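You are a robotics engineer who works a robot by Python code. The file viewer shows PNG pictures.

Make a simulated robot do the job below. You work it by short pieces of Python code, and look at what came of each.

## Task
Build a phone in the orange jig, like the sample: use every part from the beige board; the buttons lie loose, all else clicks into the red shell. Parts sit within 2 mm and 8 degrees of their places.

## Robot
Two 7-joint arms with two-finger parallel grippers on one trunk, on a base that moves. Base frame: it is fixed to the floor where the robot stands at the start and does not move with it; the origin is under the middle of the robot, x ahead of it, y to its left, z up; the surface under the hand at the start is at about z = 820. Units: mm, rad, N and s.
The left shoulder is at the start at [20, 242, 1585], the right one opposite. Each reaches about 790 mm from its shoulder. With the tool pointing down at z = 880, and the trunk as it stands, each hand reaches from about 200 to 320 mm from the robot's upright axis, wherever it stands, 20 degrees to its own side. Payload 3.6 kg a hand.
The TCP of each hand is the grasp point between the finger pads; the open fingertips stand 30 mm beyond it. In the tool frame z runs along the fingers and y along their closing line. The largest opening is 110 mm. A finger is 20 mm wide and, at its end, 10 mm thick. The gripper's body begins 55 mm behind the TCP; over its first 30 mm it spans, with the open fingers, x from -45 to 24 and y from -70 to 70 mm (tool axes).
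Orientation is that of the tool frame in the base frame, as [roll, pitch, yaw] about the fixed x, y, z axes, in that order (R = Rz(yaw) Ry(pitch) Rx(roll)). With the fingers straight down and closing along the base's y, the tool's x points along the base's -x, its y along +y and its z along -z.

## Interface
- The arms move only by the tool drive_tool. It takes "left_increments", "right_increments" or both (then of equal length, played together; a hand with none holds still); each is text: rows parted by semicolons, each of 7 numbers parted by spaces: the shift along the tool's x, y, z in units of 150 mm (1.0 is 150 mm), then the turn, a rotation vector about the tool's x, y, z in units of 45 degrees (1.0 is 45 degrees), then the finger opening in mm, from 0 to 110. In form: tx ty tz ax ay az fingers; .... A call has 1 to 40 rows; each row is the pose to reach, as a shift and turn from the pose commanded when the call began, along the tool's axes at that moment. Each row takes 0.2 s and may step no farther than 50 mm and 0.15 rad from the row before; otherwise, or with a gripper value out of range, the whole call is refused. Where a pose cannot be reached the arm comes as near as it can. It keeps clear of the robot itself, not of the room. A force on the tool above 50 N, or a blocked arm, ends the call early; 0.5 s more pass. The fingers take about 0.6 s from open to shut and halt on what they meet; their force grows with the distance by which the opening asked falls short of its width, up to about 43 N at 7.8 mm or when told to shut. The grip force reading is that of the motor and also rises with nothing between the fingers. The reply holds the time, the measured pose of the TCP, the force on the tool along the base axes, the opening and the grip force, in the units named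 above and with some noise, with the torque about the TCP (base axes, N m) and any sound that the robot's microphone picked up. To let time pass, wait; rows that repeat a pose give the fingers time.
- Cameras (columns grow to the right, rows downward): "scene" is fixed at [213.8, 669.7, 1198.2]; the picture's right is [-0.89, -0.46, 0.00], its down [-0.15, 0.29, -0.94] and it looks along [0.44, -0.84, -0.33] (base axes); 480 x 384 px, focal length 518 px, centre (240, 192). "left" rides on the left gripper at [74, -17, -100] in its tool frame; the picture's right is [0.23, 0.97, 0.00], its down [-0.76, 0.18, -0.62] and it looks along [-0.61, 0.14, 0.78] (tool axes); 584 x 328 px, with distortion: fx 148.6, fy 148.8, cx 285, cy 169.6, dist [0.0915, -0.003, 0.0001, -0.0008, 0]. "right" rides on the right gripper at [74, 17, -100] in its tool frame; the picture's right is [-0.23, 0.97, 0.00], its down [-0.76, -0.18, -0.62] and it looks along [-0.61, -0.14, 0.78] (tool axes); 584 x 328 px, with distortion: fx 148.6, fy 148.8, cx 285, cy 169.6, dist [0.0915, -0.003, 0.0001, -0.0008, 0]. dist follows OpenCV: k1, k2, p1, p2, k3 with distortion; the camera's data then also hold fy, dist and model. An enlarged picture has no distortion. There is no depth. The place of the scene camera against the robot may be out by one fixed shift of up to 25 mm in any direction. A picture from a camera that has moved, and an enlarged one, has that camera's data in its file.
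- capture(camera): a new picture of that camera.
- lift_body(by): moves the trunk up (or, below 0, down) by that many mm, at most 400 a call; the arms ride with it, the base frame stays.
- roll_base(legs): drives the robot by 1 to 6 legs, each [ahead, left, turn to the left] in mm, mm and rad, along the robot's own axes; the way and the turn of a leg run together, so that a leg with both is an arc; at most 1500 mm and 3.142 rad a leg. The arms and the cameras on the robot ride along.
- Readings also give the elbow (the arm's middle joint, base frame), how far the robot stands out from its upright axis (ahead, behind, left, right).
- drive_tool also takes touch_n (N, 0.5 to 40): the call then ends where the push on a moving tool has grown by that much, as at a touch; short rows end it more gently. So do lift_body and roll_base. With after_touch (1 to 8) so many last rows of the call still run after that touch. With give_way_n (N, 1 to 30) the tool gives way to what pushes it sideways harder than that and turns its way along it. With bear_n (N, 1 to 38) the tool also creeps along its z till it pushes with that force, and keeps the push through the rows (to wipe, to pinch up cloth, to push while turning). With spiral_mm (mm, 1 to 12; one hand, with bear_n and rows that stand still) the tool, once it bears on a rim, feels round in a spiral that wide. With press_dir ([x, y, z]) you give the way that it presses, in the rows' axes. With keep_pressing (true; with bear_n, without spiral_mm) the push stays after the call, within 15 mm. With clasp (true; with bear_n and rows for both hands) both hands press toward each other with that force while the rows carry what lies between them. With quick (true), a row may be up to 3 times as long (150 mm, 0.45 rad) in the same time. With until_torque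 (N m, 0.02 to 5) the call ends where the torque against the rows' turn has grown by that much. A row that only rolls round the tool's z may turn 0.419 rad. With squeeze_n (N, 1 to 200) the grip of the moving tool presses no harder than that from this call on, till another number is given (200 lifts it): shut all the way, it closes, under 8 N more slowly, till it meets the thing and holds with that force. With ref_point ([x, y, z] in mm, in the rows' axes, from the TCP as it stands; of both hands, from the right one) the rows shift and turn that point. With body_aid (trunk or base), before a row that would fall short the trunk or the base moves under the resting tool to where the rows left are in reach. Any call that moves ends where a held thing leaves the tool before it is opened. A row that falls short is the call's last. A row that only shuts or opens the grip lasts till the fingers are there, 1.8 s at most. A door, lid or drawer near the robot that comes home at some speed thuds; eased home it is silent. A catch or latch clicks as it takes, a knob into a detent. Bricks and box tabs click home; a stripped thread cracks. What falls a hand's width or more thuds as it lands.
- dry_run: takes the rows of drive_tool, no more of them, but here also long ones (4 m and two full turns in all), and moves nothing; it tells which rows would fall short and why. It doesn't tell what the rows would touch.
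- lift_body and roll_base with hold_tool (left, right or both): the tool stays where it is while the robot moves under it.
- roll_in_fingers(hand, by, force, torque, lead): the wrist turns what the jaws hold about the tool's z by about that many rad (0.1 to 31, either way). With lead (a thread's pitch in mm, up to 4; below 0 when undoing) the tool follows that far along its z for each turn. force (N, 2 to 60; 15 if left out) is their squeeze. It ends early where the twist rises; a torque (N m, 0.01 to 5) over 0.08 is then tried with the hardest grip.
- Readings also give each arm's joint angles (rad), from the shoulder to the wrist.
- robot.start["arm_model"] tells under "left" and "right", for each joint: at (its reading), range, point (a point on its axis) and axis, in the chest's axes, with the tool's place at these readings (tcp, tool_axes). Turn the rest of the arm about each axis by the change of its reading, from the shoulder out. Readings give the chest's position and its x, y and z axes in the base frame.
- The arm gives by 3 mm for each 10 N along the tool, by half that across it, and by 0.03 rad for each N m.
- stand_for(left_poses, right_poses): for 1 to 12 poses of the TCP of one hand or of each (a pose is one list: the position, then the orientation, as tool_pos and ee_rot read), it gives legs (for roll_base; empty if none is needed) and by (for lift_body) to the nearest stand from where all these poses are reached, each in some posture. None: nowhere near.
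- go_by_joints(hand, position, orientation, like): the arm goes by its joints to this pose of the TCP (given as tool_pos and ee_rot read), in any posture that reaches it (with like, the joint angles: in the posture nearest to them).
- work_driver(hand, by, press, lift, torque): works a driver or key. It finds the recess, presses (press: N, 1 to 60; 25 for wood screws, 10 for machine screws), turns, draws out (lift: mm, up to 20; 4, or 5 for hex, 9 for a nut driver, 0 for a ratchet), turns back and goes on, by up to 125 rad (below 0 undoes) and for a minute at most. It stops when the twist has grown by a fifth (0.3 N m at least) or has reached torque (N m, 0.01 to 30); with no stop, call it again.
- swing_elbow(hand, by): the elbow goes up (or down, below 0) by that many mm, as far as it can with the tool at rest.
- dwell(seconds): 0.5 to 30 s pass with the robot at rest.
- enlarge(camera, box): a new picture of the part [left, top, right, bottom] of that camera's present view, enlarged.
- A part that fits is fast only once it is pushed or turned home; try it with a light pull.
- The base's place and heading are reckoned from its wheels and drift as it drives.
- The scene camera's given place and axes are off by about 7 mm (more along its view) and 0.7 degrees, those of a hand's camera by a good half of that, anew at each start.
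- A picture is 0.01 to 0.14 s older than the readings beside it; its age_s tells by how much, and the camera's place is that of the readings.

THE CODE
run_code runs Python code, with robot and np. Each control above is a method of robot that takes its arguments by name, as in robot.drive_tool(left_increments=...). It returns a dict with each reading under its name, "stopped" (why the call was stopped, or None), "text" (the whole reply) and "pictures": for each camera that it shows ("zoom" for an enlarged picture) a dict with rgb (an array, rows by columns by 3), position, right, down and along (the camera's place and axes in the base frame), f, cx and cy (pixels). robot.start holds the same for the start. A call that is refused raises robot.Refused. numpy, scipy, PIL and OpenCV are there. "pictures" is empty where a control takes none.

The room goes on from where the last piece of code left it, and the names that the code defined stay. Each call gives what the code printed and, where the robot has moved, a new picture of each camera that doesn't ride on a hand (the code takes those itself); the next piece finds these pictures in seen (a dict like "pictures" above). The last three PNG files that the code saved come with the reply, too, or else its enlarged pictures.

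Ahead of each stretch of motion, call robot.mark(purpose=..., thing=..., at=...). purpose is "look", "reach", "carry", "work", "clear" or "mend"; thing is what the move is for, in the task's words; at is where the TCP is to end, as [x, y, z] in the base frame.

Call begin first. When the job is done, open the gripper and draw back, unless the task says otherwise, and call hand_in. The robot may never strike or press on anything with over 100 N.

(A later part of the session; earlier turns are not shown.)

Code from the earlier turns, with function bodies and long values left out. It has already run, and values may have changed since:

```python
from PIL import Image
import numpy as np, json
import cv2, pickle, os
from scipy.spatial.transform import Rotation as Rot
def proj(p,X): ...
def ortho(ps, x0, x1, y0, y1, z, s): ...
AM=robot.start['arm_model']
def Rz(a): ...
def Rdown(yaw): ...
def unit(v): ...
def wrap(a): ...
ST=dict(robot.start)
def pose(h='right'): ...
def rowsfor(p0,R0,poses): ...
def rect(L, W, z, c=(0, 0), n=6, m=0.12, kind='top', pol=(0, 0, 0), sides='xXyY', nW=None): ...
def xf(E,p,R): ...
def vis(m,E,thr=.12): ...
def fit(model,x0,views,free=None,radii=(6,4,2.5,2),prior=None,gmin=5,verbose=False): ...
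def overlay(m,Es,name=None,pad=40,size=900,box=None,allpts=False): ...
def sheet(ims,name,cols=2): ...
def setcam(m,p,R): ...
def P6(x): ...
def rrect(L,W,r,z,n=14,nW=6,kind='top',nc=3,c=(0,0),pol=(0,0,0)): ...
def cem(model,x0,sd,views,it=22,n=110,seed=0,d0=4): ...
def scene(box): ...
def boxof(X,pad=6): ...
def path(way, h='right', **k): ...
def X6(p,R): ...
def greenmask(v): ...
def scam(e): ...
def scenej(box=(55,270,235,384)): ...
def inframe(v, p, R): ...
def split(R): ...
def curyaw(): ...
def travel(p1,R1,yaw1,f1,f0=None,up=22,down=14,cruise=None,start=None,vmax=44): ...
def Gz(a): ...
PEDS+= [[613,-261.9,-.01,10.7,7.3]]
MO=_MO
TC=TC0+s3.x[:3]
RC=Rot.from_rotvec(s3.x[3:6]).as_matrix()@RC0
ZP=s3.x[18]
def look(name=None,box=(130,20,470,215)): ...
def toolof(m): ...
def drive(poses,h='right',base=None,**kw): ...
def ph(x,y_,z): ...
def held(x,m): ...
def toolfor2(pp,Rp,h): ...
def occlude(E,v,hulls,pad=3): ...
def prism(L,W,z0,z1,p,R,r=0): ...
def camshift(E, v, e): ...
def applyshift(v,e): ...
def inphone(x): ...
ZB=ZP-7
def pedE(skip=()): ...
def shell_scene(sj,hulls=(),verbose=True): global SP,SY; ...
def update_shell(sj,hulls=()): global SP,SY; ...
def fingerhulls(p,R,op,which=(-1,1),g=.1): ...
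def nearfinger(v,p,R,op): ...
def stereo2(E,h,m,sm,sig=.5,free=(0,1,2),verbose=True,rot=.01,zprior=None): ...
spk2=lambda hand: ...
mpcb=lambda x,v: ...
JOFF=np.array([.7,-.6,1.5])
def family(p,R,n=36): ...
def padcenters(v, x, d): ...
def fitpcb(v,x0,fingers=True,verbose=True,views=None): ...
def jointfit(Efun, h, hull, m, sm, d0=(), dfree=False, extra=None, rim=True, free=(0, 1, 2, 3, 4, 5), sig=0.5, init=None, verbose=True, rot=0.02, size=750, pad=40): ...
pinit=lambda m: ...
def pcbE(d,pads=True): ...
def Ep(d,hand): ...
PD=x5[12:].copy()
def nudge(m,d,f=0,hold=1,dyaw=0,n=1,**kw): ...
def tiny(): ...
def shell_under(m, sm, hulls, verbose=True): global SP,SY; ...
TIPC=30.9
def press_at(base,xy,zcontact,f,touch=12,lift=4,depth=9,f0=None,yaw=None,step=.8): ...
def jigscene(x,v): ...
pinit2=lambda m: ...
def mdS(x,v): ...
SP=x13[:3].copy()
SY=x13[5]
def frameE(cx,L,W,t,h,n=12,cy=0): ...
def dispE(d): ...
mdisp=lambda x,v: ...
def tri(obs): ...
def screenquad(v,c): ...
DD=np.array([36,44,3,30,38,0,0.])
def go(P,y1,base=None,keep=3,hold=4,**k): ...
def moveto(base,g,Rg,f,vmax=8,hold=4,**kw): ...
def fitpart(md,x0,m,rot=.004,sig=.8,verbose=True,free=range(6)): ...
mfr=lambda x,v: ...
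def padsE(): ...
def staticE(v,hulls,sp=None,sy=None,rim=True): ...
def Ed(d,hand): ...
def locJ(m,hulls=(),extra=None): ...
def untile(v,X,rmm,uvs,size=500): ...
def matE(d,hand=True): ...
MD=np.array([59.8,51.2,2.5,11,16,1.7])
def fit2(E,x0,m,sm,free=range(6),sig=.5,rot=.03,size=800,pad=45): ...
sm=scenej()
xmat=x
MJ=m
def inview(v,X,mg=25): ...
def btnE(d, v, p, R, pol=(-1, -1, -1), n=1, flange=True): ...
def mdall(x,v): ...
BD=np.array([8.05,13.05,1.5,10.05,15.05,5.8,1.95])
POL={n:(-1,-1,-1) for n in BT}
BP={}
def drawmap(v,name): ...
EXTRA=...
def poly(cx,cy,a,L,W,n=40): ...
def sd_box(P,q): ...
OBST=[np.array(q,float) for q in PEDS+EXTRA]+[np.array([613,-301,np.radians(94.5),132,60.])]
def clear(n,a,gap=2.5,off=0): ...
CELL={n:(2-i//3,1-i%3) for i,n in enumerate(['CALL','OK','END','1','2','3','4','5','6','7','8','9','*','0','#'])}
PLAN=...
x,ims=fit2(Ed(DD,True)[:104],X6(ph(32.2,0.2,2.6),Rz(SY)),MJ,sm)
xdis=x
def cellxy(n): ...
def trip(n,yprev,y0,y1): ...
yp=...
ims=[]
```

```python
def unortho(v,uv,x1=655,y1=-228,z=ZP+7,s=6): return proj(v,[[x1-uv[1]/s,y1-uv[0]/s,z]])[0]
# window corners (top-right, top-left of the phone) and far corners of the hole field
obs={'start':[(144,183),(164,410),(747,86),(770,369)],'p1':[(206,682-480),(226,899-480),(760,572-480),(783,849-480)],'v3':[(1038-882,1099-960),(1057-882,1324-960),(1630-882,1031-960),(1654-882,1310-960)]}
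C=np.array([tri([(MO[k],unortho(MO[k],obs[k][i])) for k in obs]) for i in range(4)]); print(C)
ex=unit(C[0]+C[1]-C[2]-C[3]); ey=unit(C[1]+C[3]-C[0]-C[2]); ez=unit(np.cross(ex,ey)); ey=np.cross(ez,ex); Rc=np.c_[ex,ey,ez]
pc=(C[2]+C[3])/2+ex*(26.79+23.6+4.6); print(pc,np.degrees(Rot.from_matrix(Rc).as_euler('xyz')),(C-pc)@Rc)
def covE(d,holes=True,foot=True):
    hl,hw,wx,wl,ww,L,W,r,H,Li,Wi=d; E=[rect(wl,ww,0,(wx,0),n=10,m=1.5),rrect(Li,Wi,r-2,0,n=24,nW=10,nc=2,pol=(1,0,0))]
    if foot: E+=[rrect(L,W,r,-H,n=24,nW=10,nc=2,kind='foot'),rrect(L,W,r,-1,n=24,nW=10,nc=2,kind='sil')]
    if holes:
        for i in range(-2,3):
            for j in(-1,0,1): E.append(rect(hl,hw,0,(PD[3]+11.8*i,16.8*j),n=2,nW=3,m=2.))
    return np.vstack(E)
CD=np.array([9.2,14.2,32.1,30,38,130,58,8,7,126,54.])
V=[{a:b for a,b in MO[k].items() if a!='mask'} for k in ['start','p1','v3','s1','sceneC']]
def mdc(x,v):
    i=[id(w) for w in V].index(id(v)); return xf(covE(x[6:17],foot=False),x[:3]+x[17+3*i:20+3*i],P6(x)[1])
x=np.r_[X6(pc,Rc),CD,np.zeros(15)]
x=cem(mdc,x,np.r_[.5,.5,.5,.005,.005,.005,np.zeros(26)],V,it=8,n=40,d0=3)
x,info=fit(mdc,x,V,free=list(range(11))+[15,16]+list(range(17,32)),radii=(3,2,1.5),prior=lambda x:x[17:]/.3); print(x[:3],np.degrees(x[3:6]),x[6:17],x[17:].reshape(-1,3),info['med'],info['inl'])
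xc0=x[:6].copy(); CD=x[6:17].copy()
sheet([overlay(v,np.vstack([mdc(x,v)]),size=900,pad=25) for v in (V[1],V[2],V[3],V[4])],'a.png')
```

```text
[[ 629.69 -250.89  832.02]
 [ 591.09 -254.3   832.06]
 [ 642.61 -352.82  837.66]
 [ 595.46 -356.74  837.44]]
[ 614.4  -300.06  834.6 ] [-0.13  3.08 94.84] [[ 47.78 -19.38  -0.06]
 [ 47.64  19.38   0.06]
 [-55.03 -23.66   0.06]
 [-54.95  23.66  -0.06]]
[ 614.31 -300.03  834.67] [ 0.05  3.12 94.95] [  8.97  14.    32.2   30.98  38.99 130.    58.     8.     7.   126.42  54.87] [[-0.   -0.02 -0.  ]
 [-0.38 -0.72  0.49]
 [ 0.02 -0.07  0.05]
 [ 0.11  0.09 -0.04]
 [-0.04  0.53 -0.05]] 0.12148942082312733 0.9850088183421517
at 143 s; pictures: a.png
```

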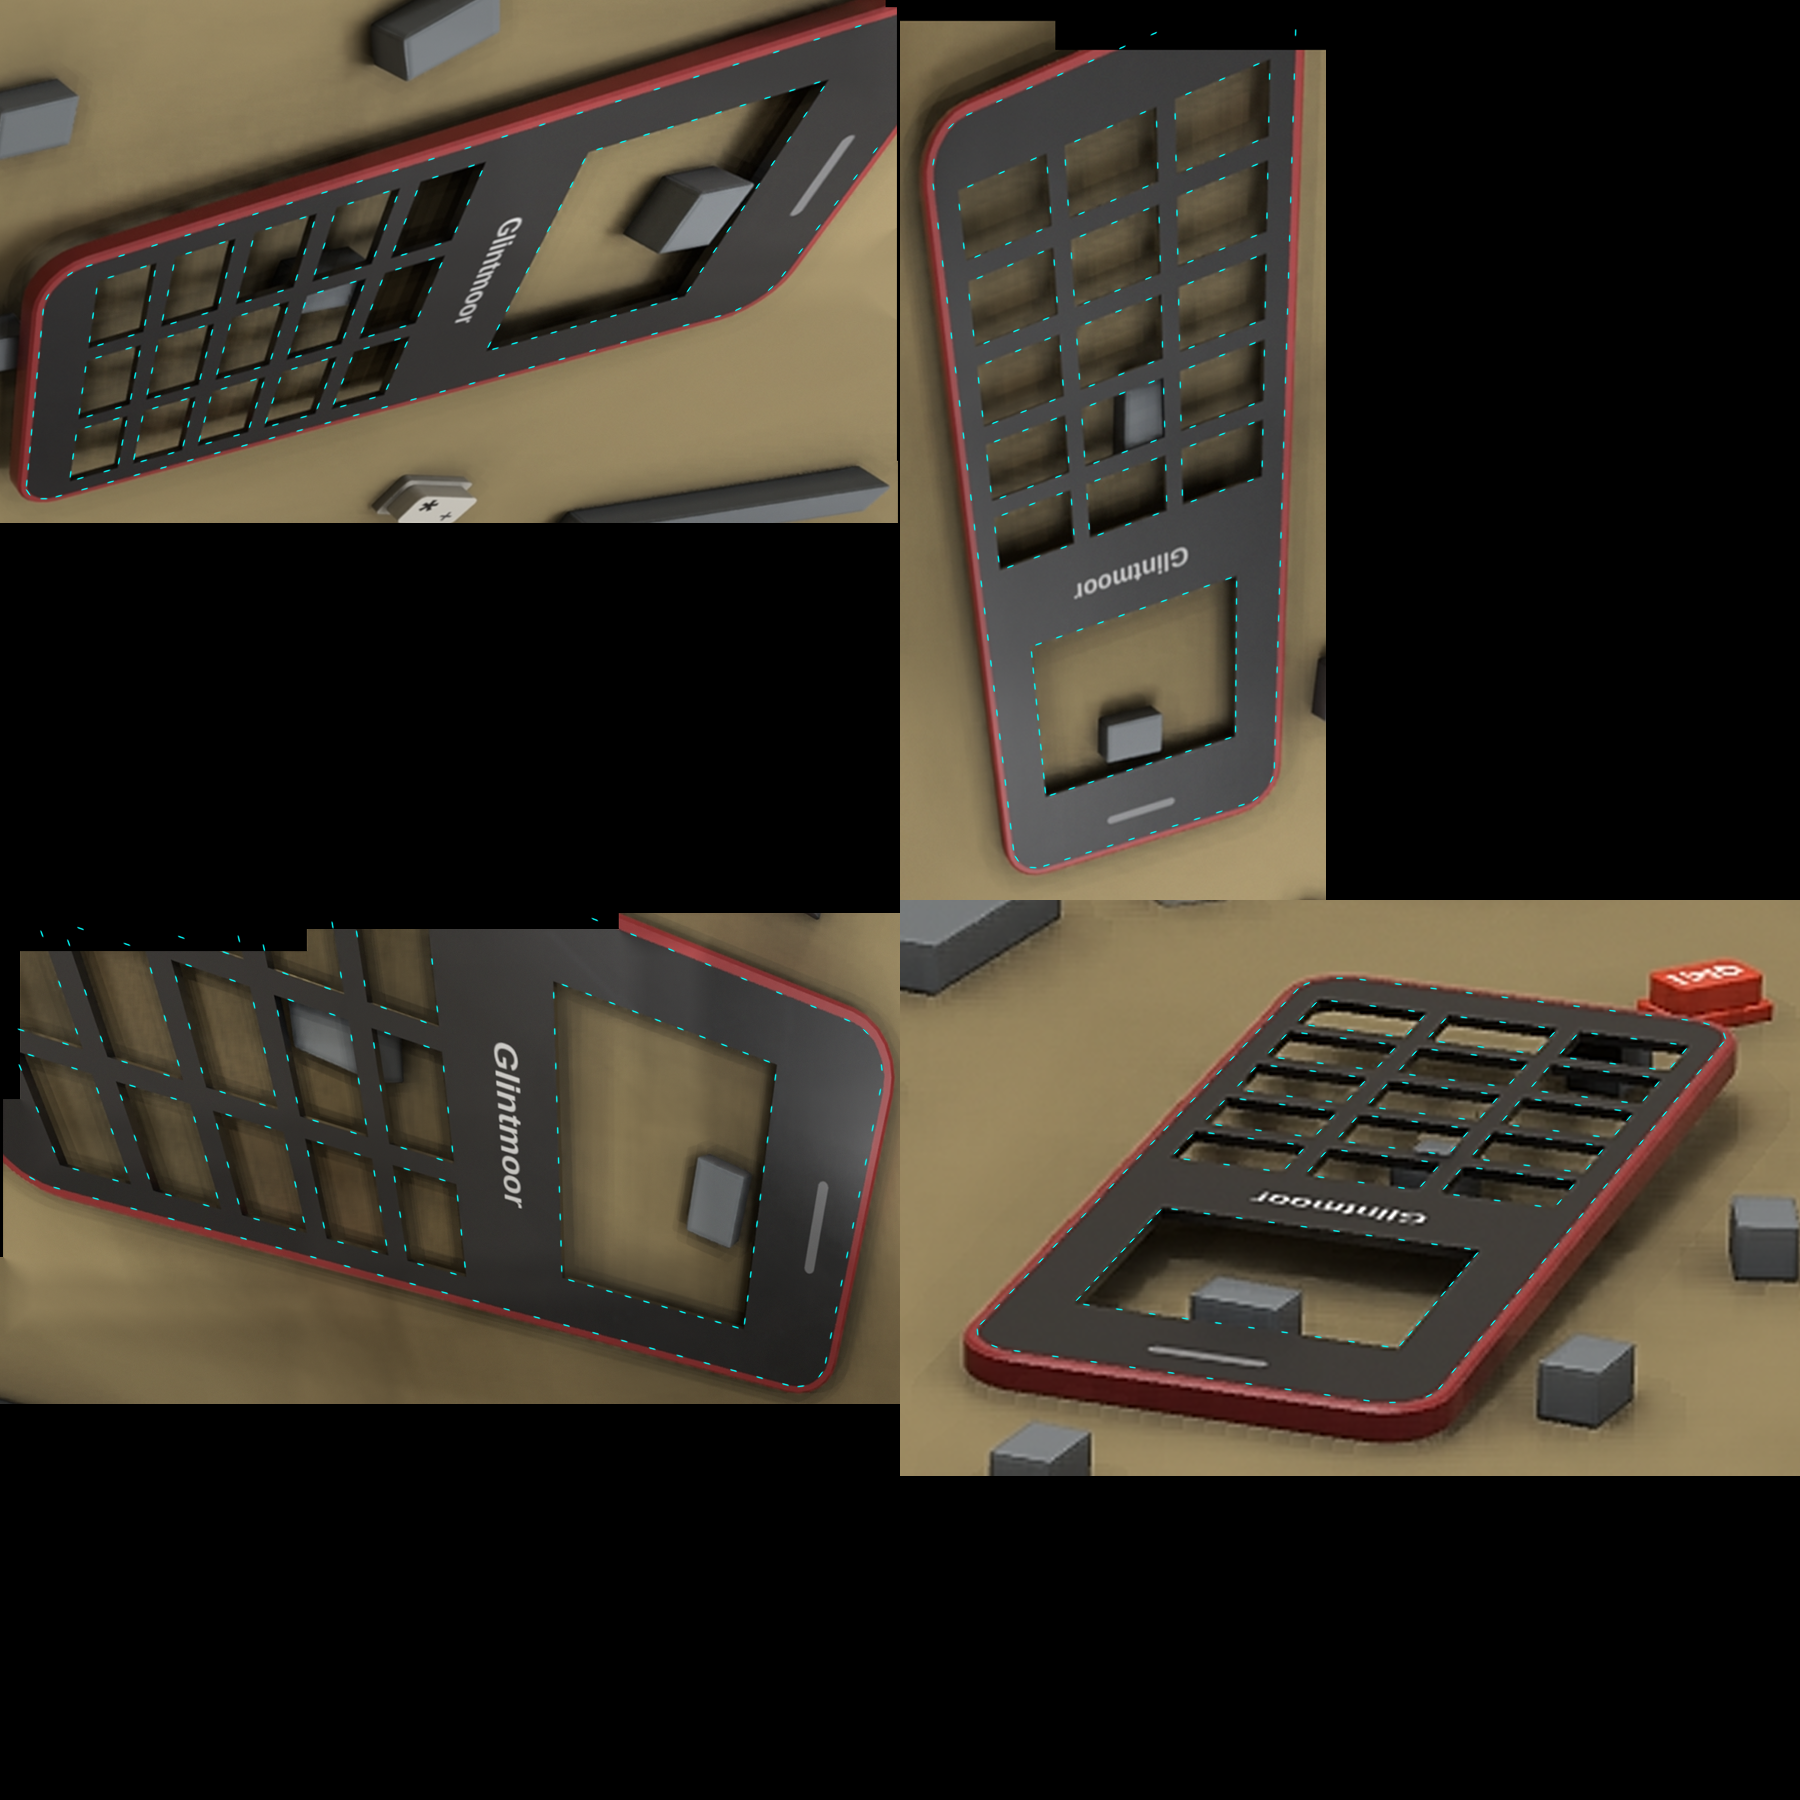

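```python
PL={n:(a,off,y0,y1) for n,a,off,y0,y1 in PLAN}; PL['7']=(270,-1,194,271)
PLACED={}; GONE=set(); DEPTH=2.0
def preopen(n): return 13 if PL[n][0]%180 else 18
def bhull(p,R): return np.vstack([prism(BD[0],BD[1],-1,0,p,R,1.5),prism(BD[3],BD[4],-BD[5],-BD[5]+BD[6],p,R)])
def to_button(n,p_jig,f0=None):
    a,off,y0,_=PL[n]; x=BP[n]; Rg=Rz(x[2])@Gz(np.radians(a)); g=np.r_[x[:2],ZB+BD[5]+TIPC+7]+Rg[:,0]*off
    base=(p_jig-JOFF,pose()[1])
    robot.mark(purpose="reach",thing="button "+n,at=(g-[0,0,7+DEPTH]).round(1).tolist())
    P,y1=travel(g,Rg,np.radians(y0),preopen(n),f0=ST['right_cmd_open'] if f0 is None else f0,start=base)
    ok=go(P,y1,base=base,hold=5,squeeze_n=200); brief(); return g
def brief():
    t=[l for l in ST['text'].split('\n') if l.startswith(('heard','stopped in'))]
    print('t',ST['time_s'],'pos',ST['right_tool_pos'],'F',ST['right_force'],'open',ST['right_opening'],'gf',ST['right_grasp_force'],'q7',ST['right_joint angles'][4:],ST['stopped'] or '',t or '')
def boardE(v,skip=()):
    hs={k:bhull(np.r_[BP[k][:2],ZB+BD[5]],Rz(BP[k][2])) for k in BP if k not in GONE}
    pc,Rc=P6(xc0); ch=prism(130,58,-5,0,pc,Rc,8)
    return np.vstack([occlude(pedE(),v,[ch]),xf(covE(CD,foot=False),pc,Rc)])
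def fit_on_board(n,m,size=520):
    p,R=toolof(m); fh=fingerhulls(p,R,m['op'],g=-.6); m['mask']=greenmask(m)
    E=occlude(boardE(m),m,fh); E=E[vis(m,E)[0]]; E=E[np.linalg.norm(E[:,:3]-m['position'],axis=1)<260]
    md=lambda e,v: camshift(E,v,e)
    e=cem(md,np.zeros(6),[.8,.8,.8,0,0,0],[m],it=10,n=60,d0=5)
    e,i0=fit(md,e,[m],radii=(4,3,2,1.5),prior=lambda e:np.r_[e[:3]/1.5,e[3:]/.003]); applyshift(m,e); m['E']=E; m['mask']=None
    p,R=toolof(m); fh=fingerhulls(p,R,m['op'],g=-.4)
    mb=lambda x,v: occlude(btnE(BD,v,x[:3],Rz(x[3]),POL[n],n=2),v,fh,pad=2)
    x0=np.r_[BP[n][:2],ZB+BD[5],BP[n][2]]
    x=cem(mb,x0,[.8,.8,0,.02],[m],it=10,n=50,d0=4); x,i1=fit(mb,x,[m],free=[0,1,3],radii=(3,2,1.5))
    xz,i2=fit(mb,x,[m],radii=(2,1.5))
    print(n,'cam',e[:3],i0['n'],'%.2f'%i0['med'],'| button moved',x[:2]-x0[:2],np.degrees(x[3]-x0[3]).round(1),i1['n'],'%.2f %.2f'%(i1['med'],i1['inl']),'free z %.2f'%(xz[2]-x[2]),'| in tool',R.T@(x[:3]-p))
    BP[n]=x[[0,1,3]]; return overlay(m,mb(x,m),size=size,pad=45)
g=to_button('7',toolof(MJ)[0])
m=look('k7a',box=(60,0,520,215)); im=fit_on_board('7',m,700); print(toolof(m)[0],g)
sheet([im,overlay(m,m['E'],size=1100)],'a.png')
```

```text
t 146.5 pos [772.4, -99.3, 871.8] F [0.4, -1.0, 0.4] open 13.4 gf 0.1 q7 [1.614, -1.089, 1.031]  
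7 cam [-0.13  0.01 -0.25] [66] 0.26 | button moved [-0.19  0.07] -0.5 [46] 0.15 0.96 free z 0.47 | in tool [ 1.81  0.51 39.32]
[772.51 -99.01 871.54] [771.86 -98.91 870.12]
at 147 s; pictures: scene
```

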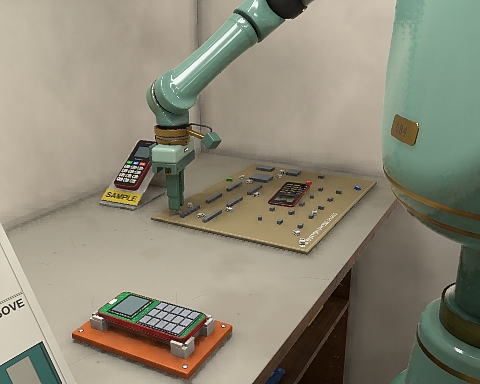

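```python
sheet([im,overlay(m,m['E'],size=950)],'a.png')
sj=scenej(); sj['mask']=None; MO['mat_in']=sj
md=lambda x,v: xf(matE(MD,False),*P6(x))
x,info=fit(md,xmat,[sj],free=[0,1,5],radii=(2,1.5)); print('mat',*inphone(x),info['med'],info['inl'])
md2=lambda x,v: xf(Ed(DD,True)[:104],*P6(x))
x2,info=fit(md2,xdis,[sj],free=[0,1,5],radii=(2,1.5)); print('disp',*inphone(x2),info['med'],info['inl'])
v=inframe(sj,SP,Rz(SY)); Image.fromarray(np.hstack([ortho(v,-70,70,-34,34,z,9) for z in(0.,.8,3.09)])).save('b.png')
overlay(sj,md(x,sj),'c.png',size=1300,pad=60)
```

```text
mat [-26.75   0.36   3.09] [0.13 0.04 0.1 ] 0.2780492578173686 0.9882352941176471
disp [32.41  0.15  2.6 ] [0.04 0.04 0.46] 0.07499913943369965 1.0
at 147 s; pictures: a.png, b.png, c.png
```

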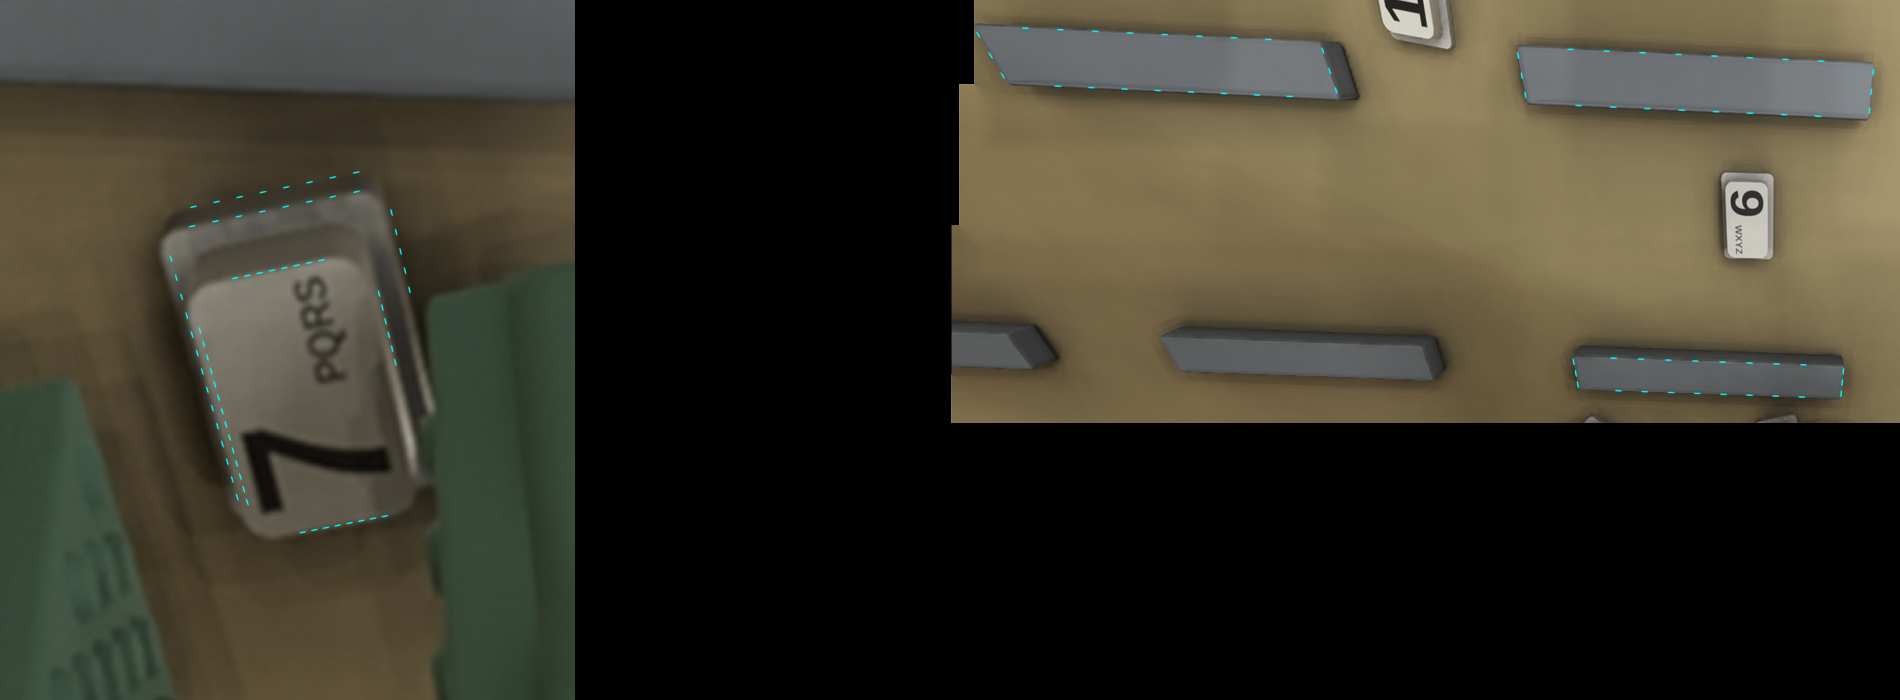

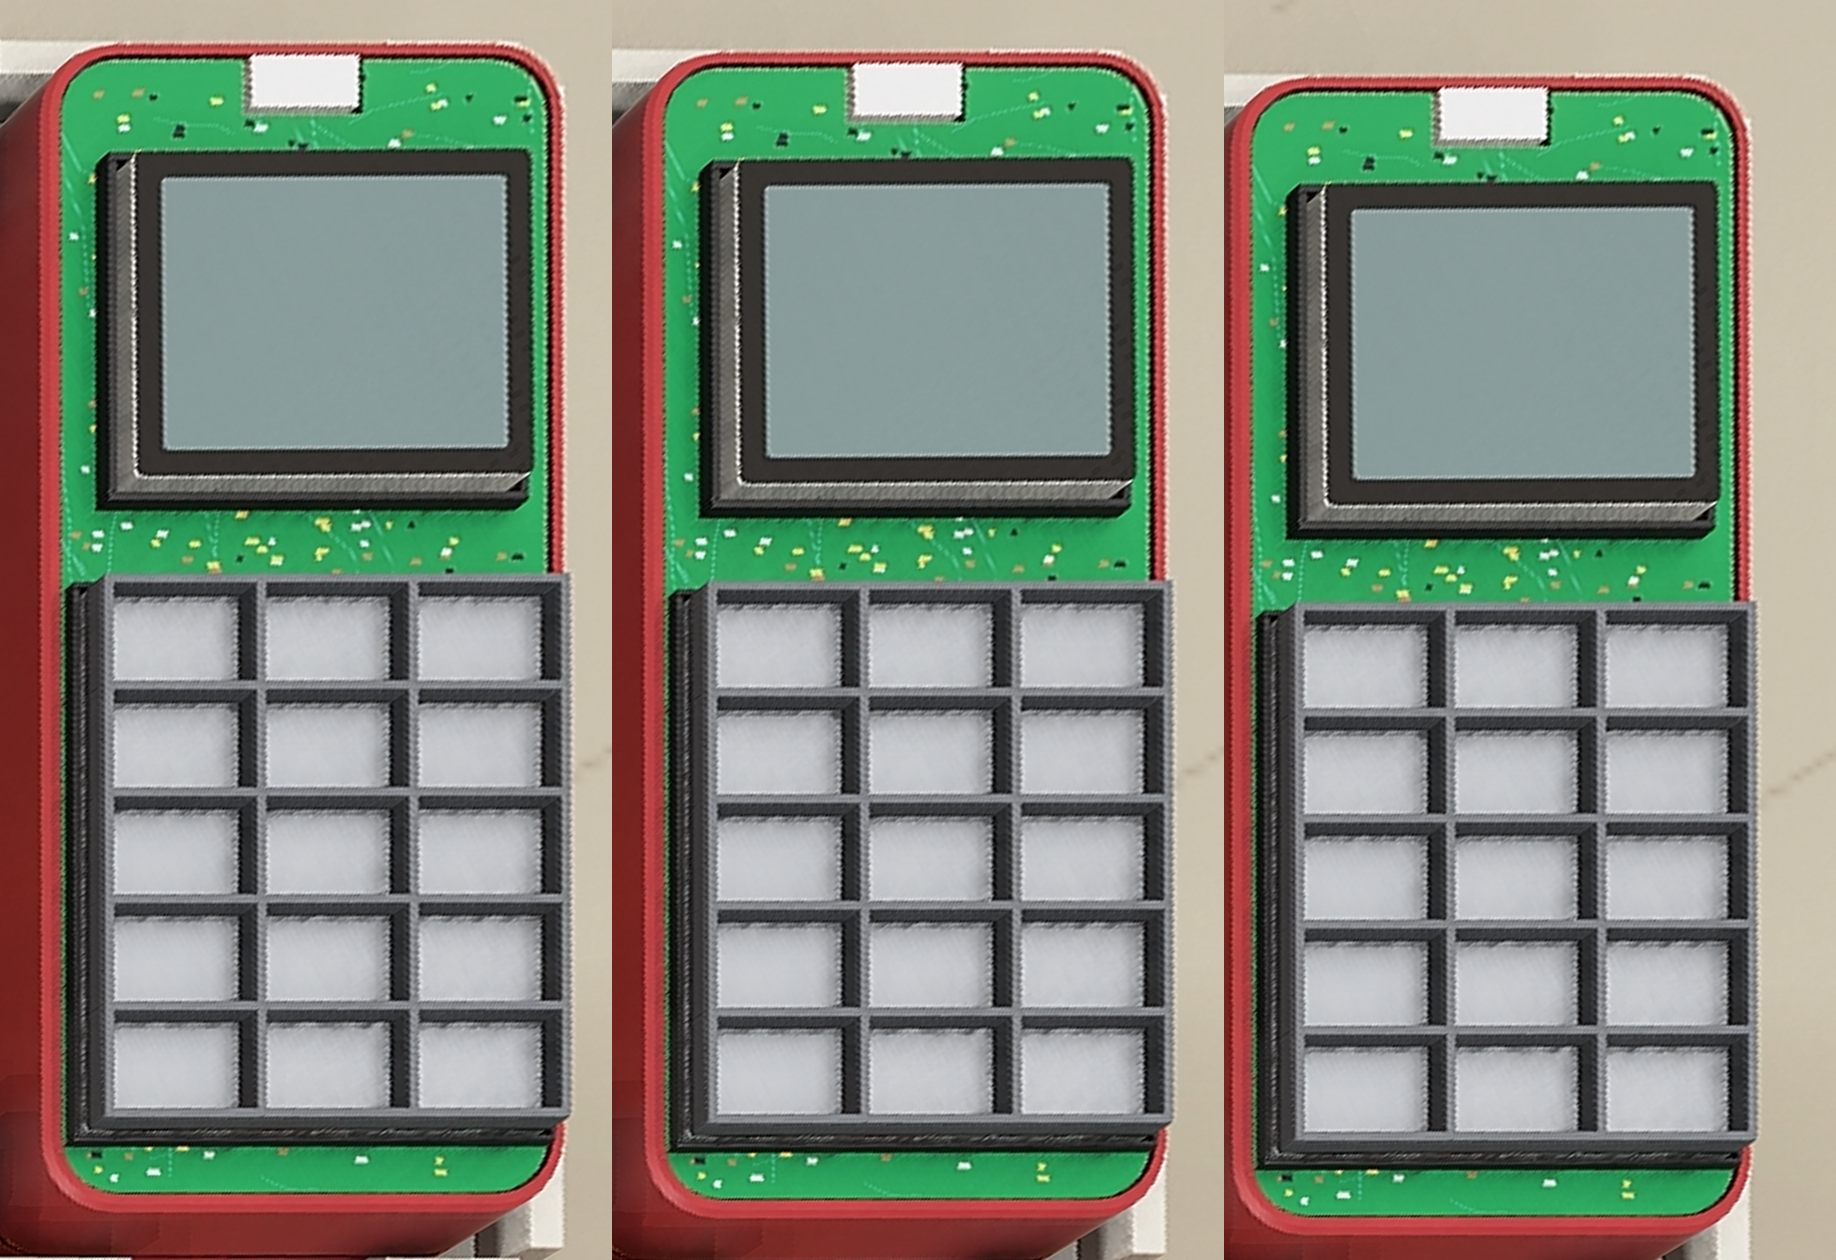

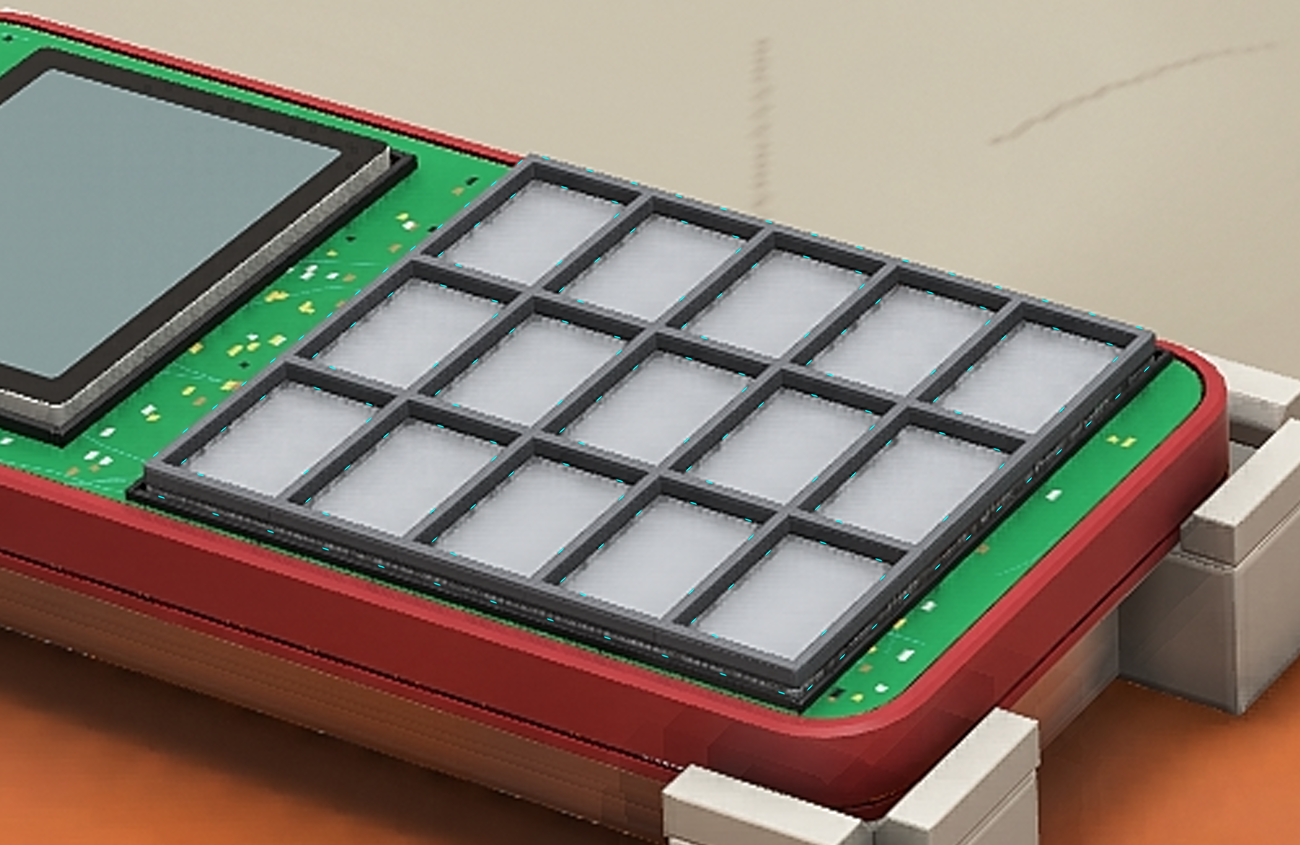

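```python
def bpose(n): return np.r_[BP[n][:2],ZB+BD[5]],Rz(BP[n][2])
def heldE(n,v,x,p,R,op,hand):
    pb,Rb=P6(x); E=btnE(BD,v,pb,Rb,POL[n],n=2)
    if hand:
        # leave out the cap's edges that lie against the pads
        t=(E[:,:3]-p)@R; k=(t[:,2]<TIPC)&(abs(t[:,1])>op/2-.5)&(abs(t[:,0])<11); E[k,6:12]=0
        E=occlude(E,v,nearfinger(v,p,R,op-.8),pad=2)
        low=t[:,2]>TIPC; E[low]=occlude(E[low],v,fingerhulls(p,R,op,g=-.3),pad=2)
    else:
        near=nearfinger(v,p,R,op-.8); t=(E[:,:3]-p)@R; low=t[:,2]>TIPC
        k=(t[:,2]<TIPC)&(abs(t[:,1])>op/2-.5); E[k,6:12]=0
        E=occlude(E,v,near,pad=2)
    return E
def grip(n,m,depth=None):
    a,off,_,_=PL[n]; pb,Rb=bpose(n); Rg=Rb@Gz(np.radians(a)); g=pb+Rg[:,0]*off+[0,0,TIPC-(DEPTH if depth is None else depth)]
    robot.mark(purpose="reach",thing="button "+n,at=g.round(1).tolist())
    base=toolof(m); f=preopen(n)
    P=path([(g,Rg,f)],start=base,vmax=5,wmax=.04,ramp=1.5); P=P+[P[-1]]*3+[(g,Rg,0)]*2
    drive(P,base=base,squeeze_n=9); brief(); return g,Rg
def fit_held(n,m,g,Rg,size=520):
    # the tool is taken to be where it was sent; only the button's place in it matters
    setcam(m,g+Rg@TC,Rg@RC); p,R=g,Rg; x0=X6(*bpose(n)); op=m['op']; m['mask']=None
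    md=lambda x,v: heldE(n,v,x,p,R,op,True)
    x=cem(md,x0,[.4,.4,.3,0,0,0],[m],it=8,n=50,d0=3)
    x,info=fit(md,x,[m],radii=(3,2,1.5),prior=lambda x:np.r_[wrap(x[3:6]-x0[3:6])/.02,(x[:3]-x0[:3])/1.5,(R.T@(x[:3]-p))[1]/.15])
    h=held(x,m); print('held',h[0],np.degrees(Rot.from_matrix(h[1]@Gz(np.radians(PL[n][0]))).as_rotvec()),info['n'],'%.2f %.2f'%(info['med'],info['inl']))
    return h,overlay(m,md(x,m),size=size,pad=45)
g,Rg=grip('7',m)
m=look('k7b',box=(230,90,390,215)); H,im=fit_held('7',m,g,Rg,800)
sm=scene(boxof(np.array([g-[15,15,36],g+[15,15,-10]])))
sheet([im,overlay(sm,btnE(BD,sm,*bpose('7')),size=800,pad=30)],'a.png')
```

```text
t 148.9 pos [773.8, -97.6, 860.7] F [-0.2, 0.3, -0.9] open 7.0 gf 21.7 q7 [1.621, -1.065, 1.007]  
held [ 1.9   0.   27.57] [ 0.07 -1.81 -0.13] [25] 0.12 0.97
at 149 s; pictures: scene, a.png
```

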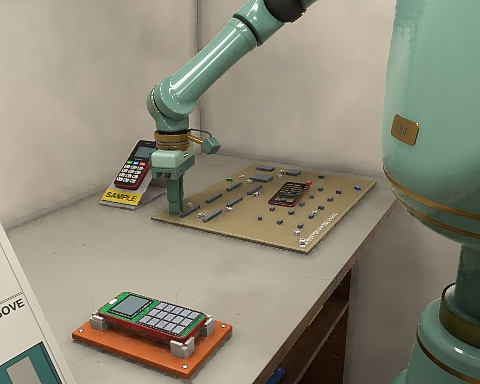

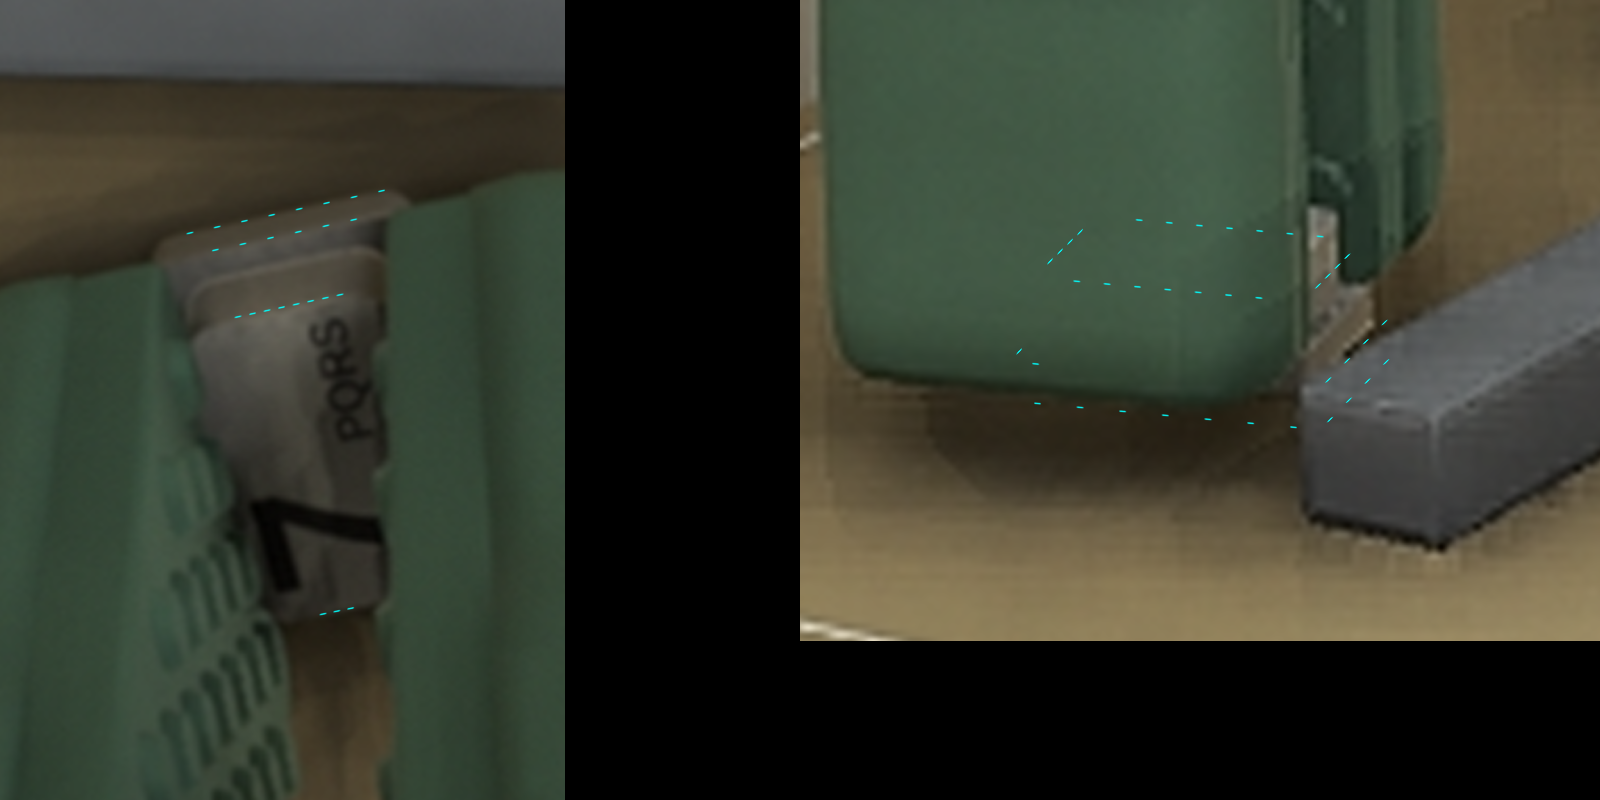

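```python
xmat[:2]=(xmat[:2]+x[:2])/2 if False else xmat[:2]; xmat[3:5]=0
ZMAT=SP[2]+3.09; ZSEAT=ZMAT-1.7+BD[5]; BIAS=np.array([0,-.15,0])
def target(n,ztop): 
    c=cellxy(n)+Rz(SY)@BIAS; return np.r_[c[:2],SP[2]+ztop],Rz(xmat[5])
def to_pocket(n,H,g,ztop=17):
    a,off,_,y1=PL[n]; pt,Rt=toolfor2(*target(n,ztop),H); base=(g+JOFF,pose()[1])
    Rt=Rdown(split(Rt)[1]); pt=target(n,ztop)[0]-Rt@H[0]
    robot.mark(purpose="carry",thing="button "+n,at=(pt-[0,0,ztop-8]).round(1).tolist())
    P,yy=travel(pt,Rt,np.radians(y1),0,start=base); go(P,yy,base=base,hold=5); brief(); GONE.add(n); return pt
def phoneE(v,hand,hulls=()):
    hs={k:bhull(*P6(x)) for k,x in PLACED.items()}; hulls=list(hulls); pm,Rm=P6(xmat)
    E=[staticE(v,hulls+list(hs.values())+[prism(60,51.5,-3,0,pm,Rm)]),occlude(xf(matE(MD,hand)[40:],pm,Rm),v,hulls+list(hs.values())),occlude(xf(Ed(DD,True)[48:104],*P6(xdis)),v,hulls+list(hs.values()))]
    for k,x in PLACED.items():
        d=lambda q: np.linalg.norm(q[:3]-v['position'])
        E.append(occlude(btnE(BD,v,*P6(x),POL[k],flange=False),v,hulls+[hs[j] for j in hs if j!=k and False]))
    return np.vstack(E)
def below_rail(S,m):
    p,R=toolof(m); rail=proj(m,np.array([[23,-40,-55.],[23,40,-55]])@R.T+p); uv=proj(m,S[:,:3])
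    d=rail[1]-rail[0]; w=uv-rail[0]; return S[d[0]*w[:,1]-d[1]*w[:,0]<-6*np.linalg.norm(d)]
def locP(m,hulls=(),sig=1.):
    m['mask']=None; p,R=toolof(m); S=below_rail(phoneE(m,True,list(hulls)+fingerhulls(p,R,m['op'],g=-.6)),m); S=S[vis(m,S)[0]]
    ms=lambda e,v: camshift(S,v,e)
    e=cem(ms,np.zeros(6),[sig,sig,sig,0,0,0],[m],it=10,n=60,d0=5)
    e,i0=fit(ms,e,[m],radii=(4,3,2,1.5),prior=lambda e:np.r_[e[:3]/2,e[3:]/.003]); applyshift(m,e); m['E']=S; return e,i0
def incell(n,x):
    pb,Rb=P6(x); Rm=Rz(xmat[5]); d=Rm.T@(pb-cellxy(n)); d[2]=pb[2]-SP[2]; return d,np.degrees(Rot.from_matrix(Rm.T@Rb).as_euler('xyz'))
def fit_over(n,H,m,sm,size=600,usescene=True):
    p,R=toolof(m); e,i0=locP(m,[bhull(p+R@H[0],R@H[1])]); p,R=toolof(m); op=m['op']; sm['mask']=None
    x0=X6(p+R@H[0],R@H[1]); V=[m,sm] if usescene else [m]
    md=lambda x,v: heldE(n,v,x,p,R,op,v is m)
    x=cem(md,x0,[.3,.3,.3,0,0,0],V,it=8,n=50,d0=3)
    x,info=fit(md,x,V,radii=(3,2,1.5),prior=lambda x:np.r_[wrap(x[3:5]-x0[3:5])/.02,wrap(x[5]-x0[5])/.005,(x[:3]-x0[:3])/1.5,(R.T@(x[:3]-p))[1]/.15])
    h=held(x,m); d,an=incell(n,x)
    print(n,'cam',e[:3],i0['n'],'%.2f'%i0['med'],'| in cell',d,an,info['n'],'%.2f %.2f'%(info['med'],info['inl']),'sd',info['sd'][:3],'| in tool',h[0],'tips z %.2f'%(p[2]-TIPC-SP[2]))
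    cellE=xf(rect(11,16,0,n=5,nW=8,m=.05),cellxy(n),Rz(xmat[5]))
    return h,x,[overlay(v,[md(x,v),cellE],size=size,pad=40) for v in(m,sm)]
pt=to_pocket('7',H,g)
m=look('k7c'); sm=scenej(); H2,x,ims=fit_over('7',H,m,sm,900); print(toolof(m)[0],pt)
sheet(ims,'a.png'); overlay(m,m['E'],'b.png',size=1300)
```

```text
t 152.8 pos [529.9, 266.2, 894.9] F [0.4, 0.5, 0.5] open 7.0 gf 22.0 q7 [1.484, -1.508, 0.719]  
7 cam [-0.64  0.2  -0.27] [281] 0.26 | in cell [-0.16  0.49 12.3 ] [ 2.02 -0.48  0.01] [8, 5] 0.05 0.95 sd [0.07 0.04 0.07] | in tool [ 2.2  -0.   28.84] tips z 10.25
[528.67 266.52 894.03] [529.01 265.7  897.45]
at 153 s; pictures: scene, a.png, b.png
```

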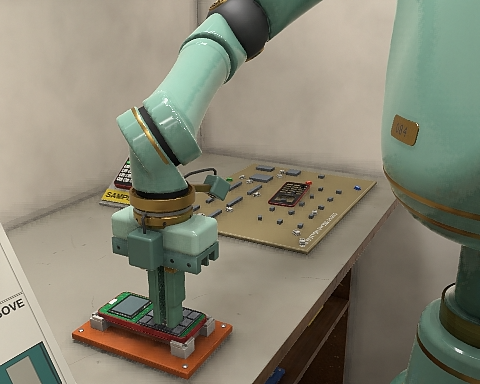

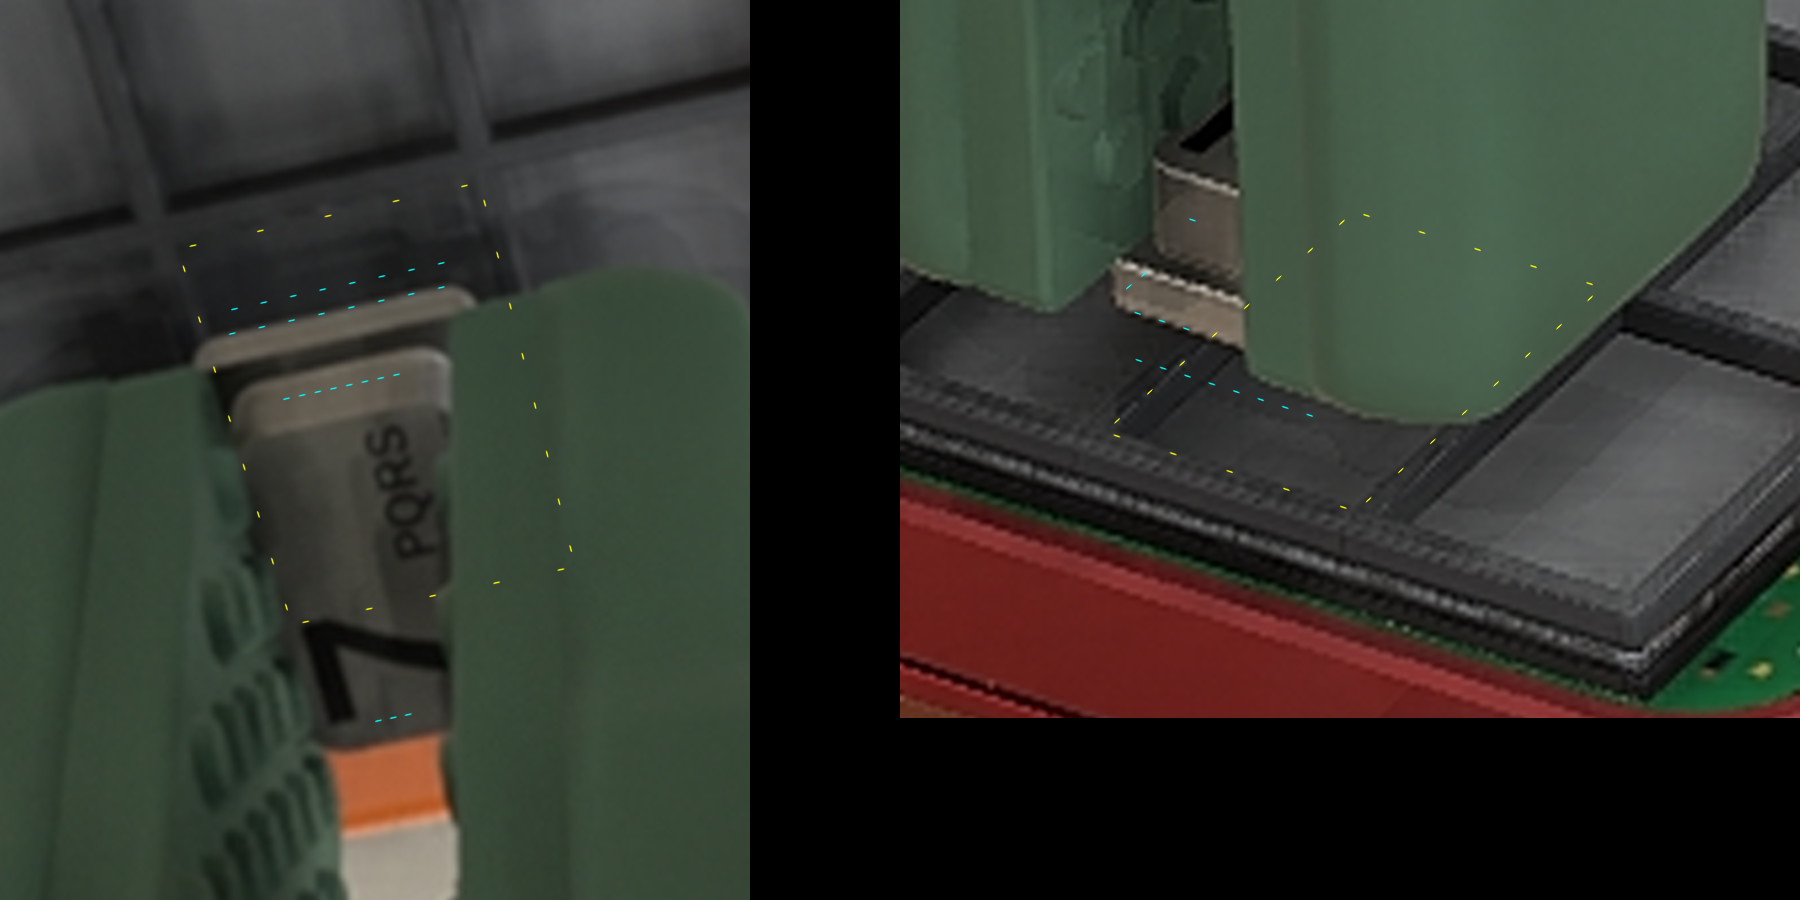

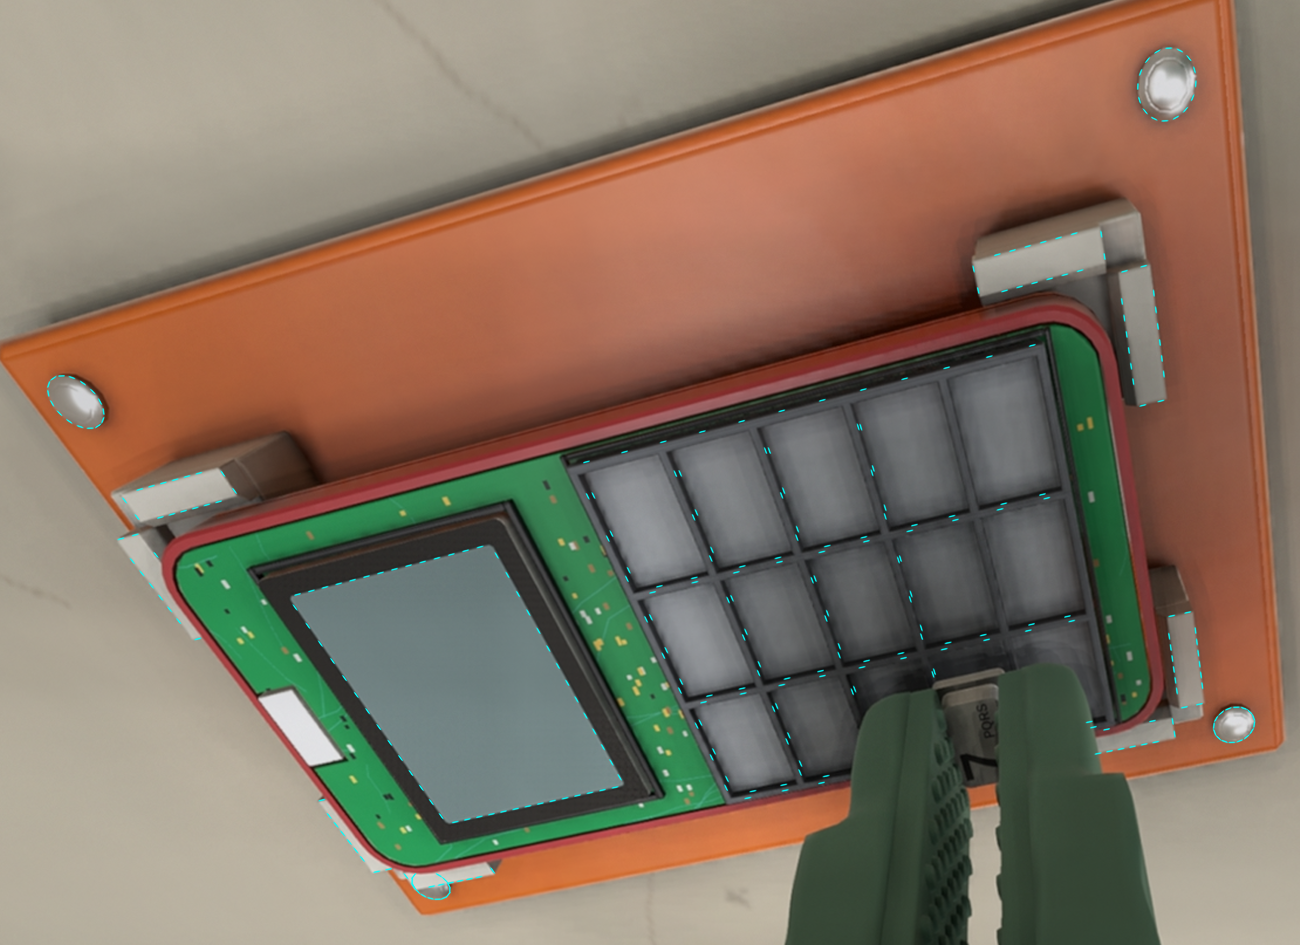

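```python
JOFF=np.array([0,.3,-.8])
def heldE(n,v,x,p,R,op,hand):
    pb,Rb=P6(x); lc,wc,r,Lf,Wf,H_,hf=BD
    top=xf(rrect(lc,wc,r,0,n=8,nW=14,nc=2),pb,Rb)
    F=xf(np.vstack([rrect(lc,wc,r,-H_+hf,n=8,nW=14,nc=0,kind='foot'),rect(Lf,Wf,-H_+hf,n=8,nW=14,m=1.3,kind='foot'),rect(Lf,Wf,-H_,n=8,nW=14,m=1.3,kind='foot')]),pb,Rb)
    # upright outline of the flange's corners
    E=np.vstack([top,F]); t=(E[:,:3]-p)@R
    k=(t[:,2]<29.8)&(abs(t[:,1])>op/2-.6)&(abs(t[:,0])<11); E[k,6:12]=0
    return occlude(E,v,nearfinger(v,p,R,op-(1.2 if hand else .2)),pad=2)
def fit_over(n,H,m,sm,size=600,usescene=True,loc=True,r0=2.5):
    p,R=toolof(m)
    if loc: e,i0=locP(m,[bhull(p+R@H[0],R@H[1])])
    p,R=toolof(m); op=m['op']; sm['mask']=None
    x0=X6(p+R@H[0],R@H[1]); V=[m,sm] if usescene else [m]
    md=lambda x,v: heldE(n,v,x,p,R,op,v is m)
    x,info=fit(md,x0,V,radii=(r0,2,1.5,1.5),gmin=3,prior=lambda x:np.r_[wrap(x[3:5]-x0[3:5])/.02,wrap(x[5]-x0[5])/.005,(x[:3]-x0[:3])/1.5,(R.T@(x[:3]-p))[1]/.15])
    h=held(x,m); d,an=incell(n,x)
    print(n,('cam',e[:3],i0['n'],'%.2f'%i0['med']) if loc else '','| in cell',d,an,info['n'],'%.2f %.2f'%(info['med'],info['inl']),'sd',info['sd'][:3],'| in tool',h[0],'tips z %.2f'%(p[2]-TIPC-SP[2]))
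    cellE=xf(rect(11,16,0,n=5,nW=8,m=.05),cellxy(n),Rz(xmat[5]))
    return h,x,[overlay(v,[md(x,v),cellE],size=size,pad=40) for v in(m,sm)]
H0=(H[0],Gz(np.radians(270)).T)
H2,x,ims=fit_over('7',H0,m,sm,900,loc=False,r0=4)
H3,x3,ims3=fit_over('7',H0,m,sm,900,loc=False,usescene=False,r0=4)
sheet(ims+ims3,'a.png')
```

```text
7  | in cell [-0.17  0.56 14.18] [-0.72 -0.59 -0.1 ] [33, 6] 0.07 1.00 sd [0.07 0.03 0.05] | in tool [ 2.12  0.   26.96] tips z 10.25
7  | in cell [-0.17  0.75 13.83] [-0.68 -0.63 -0.09] [33] 0.10 1.00 sd [0.07 0.22 0.41] | in tool [ 1.93  0.   27.32] tips z 10.25
at 153 s; pictures: a.png
```

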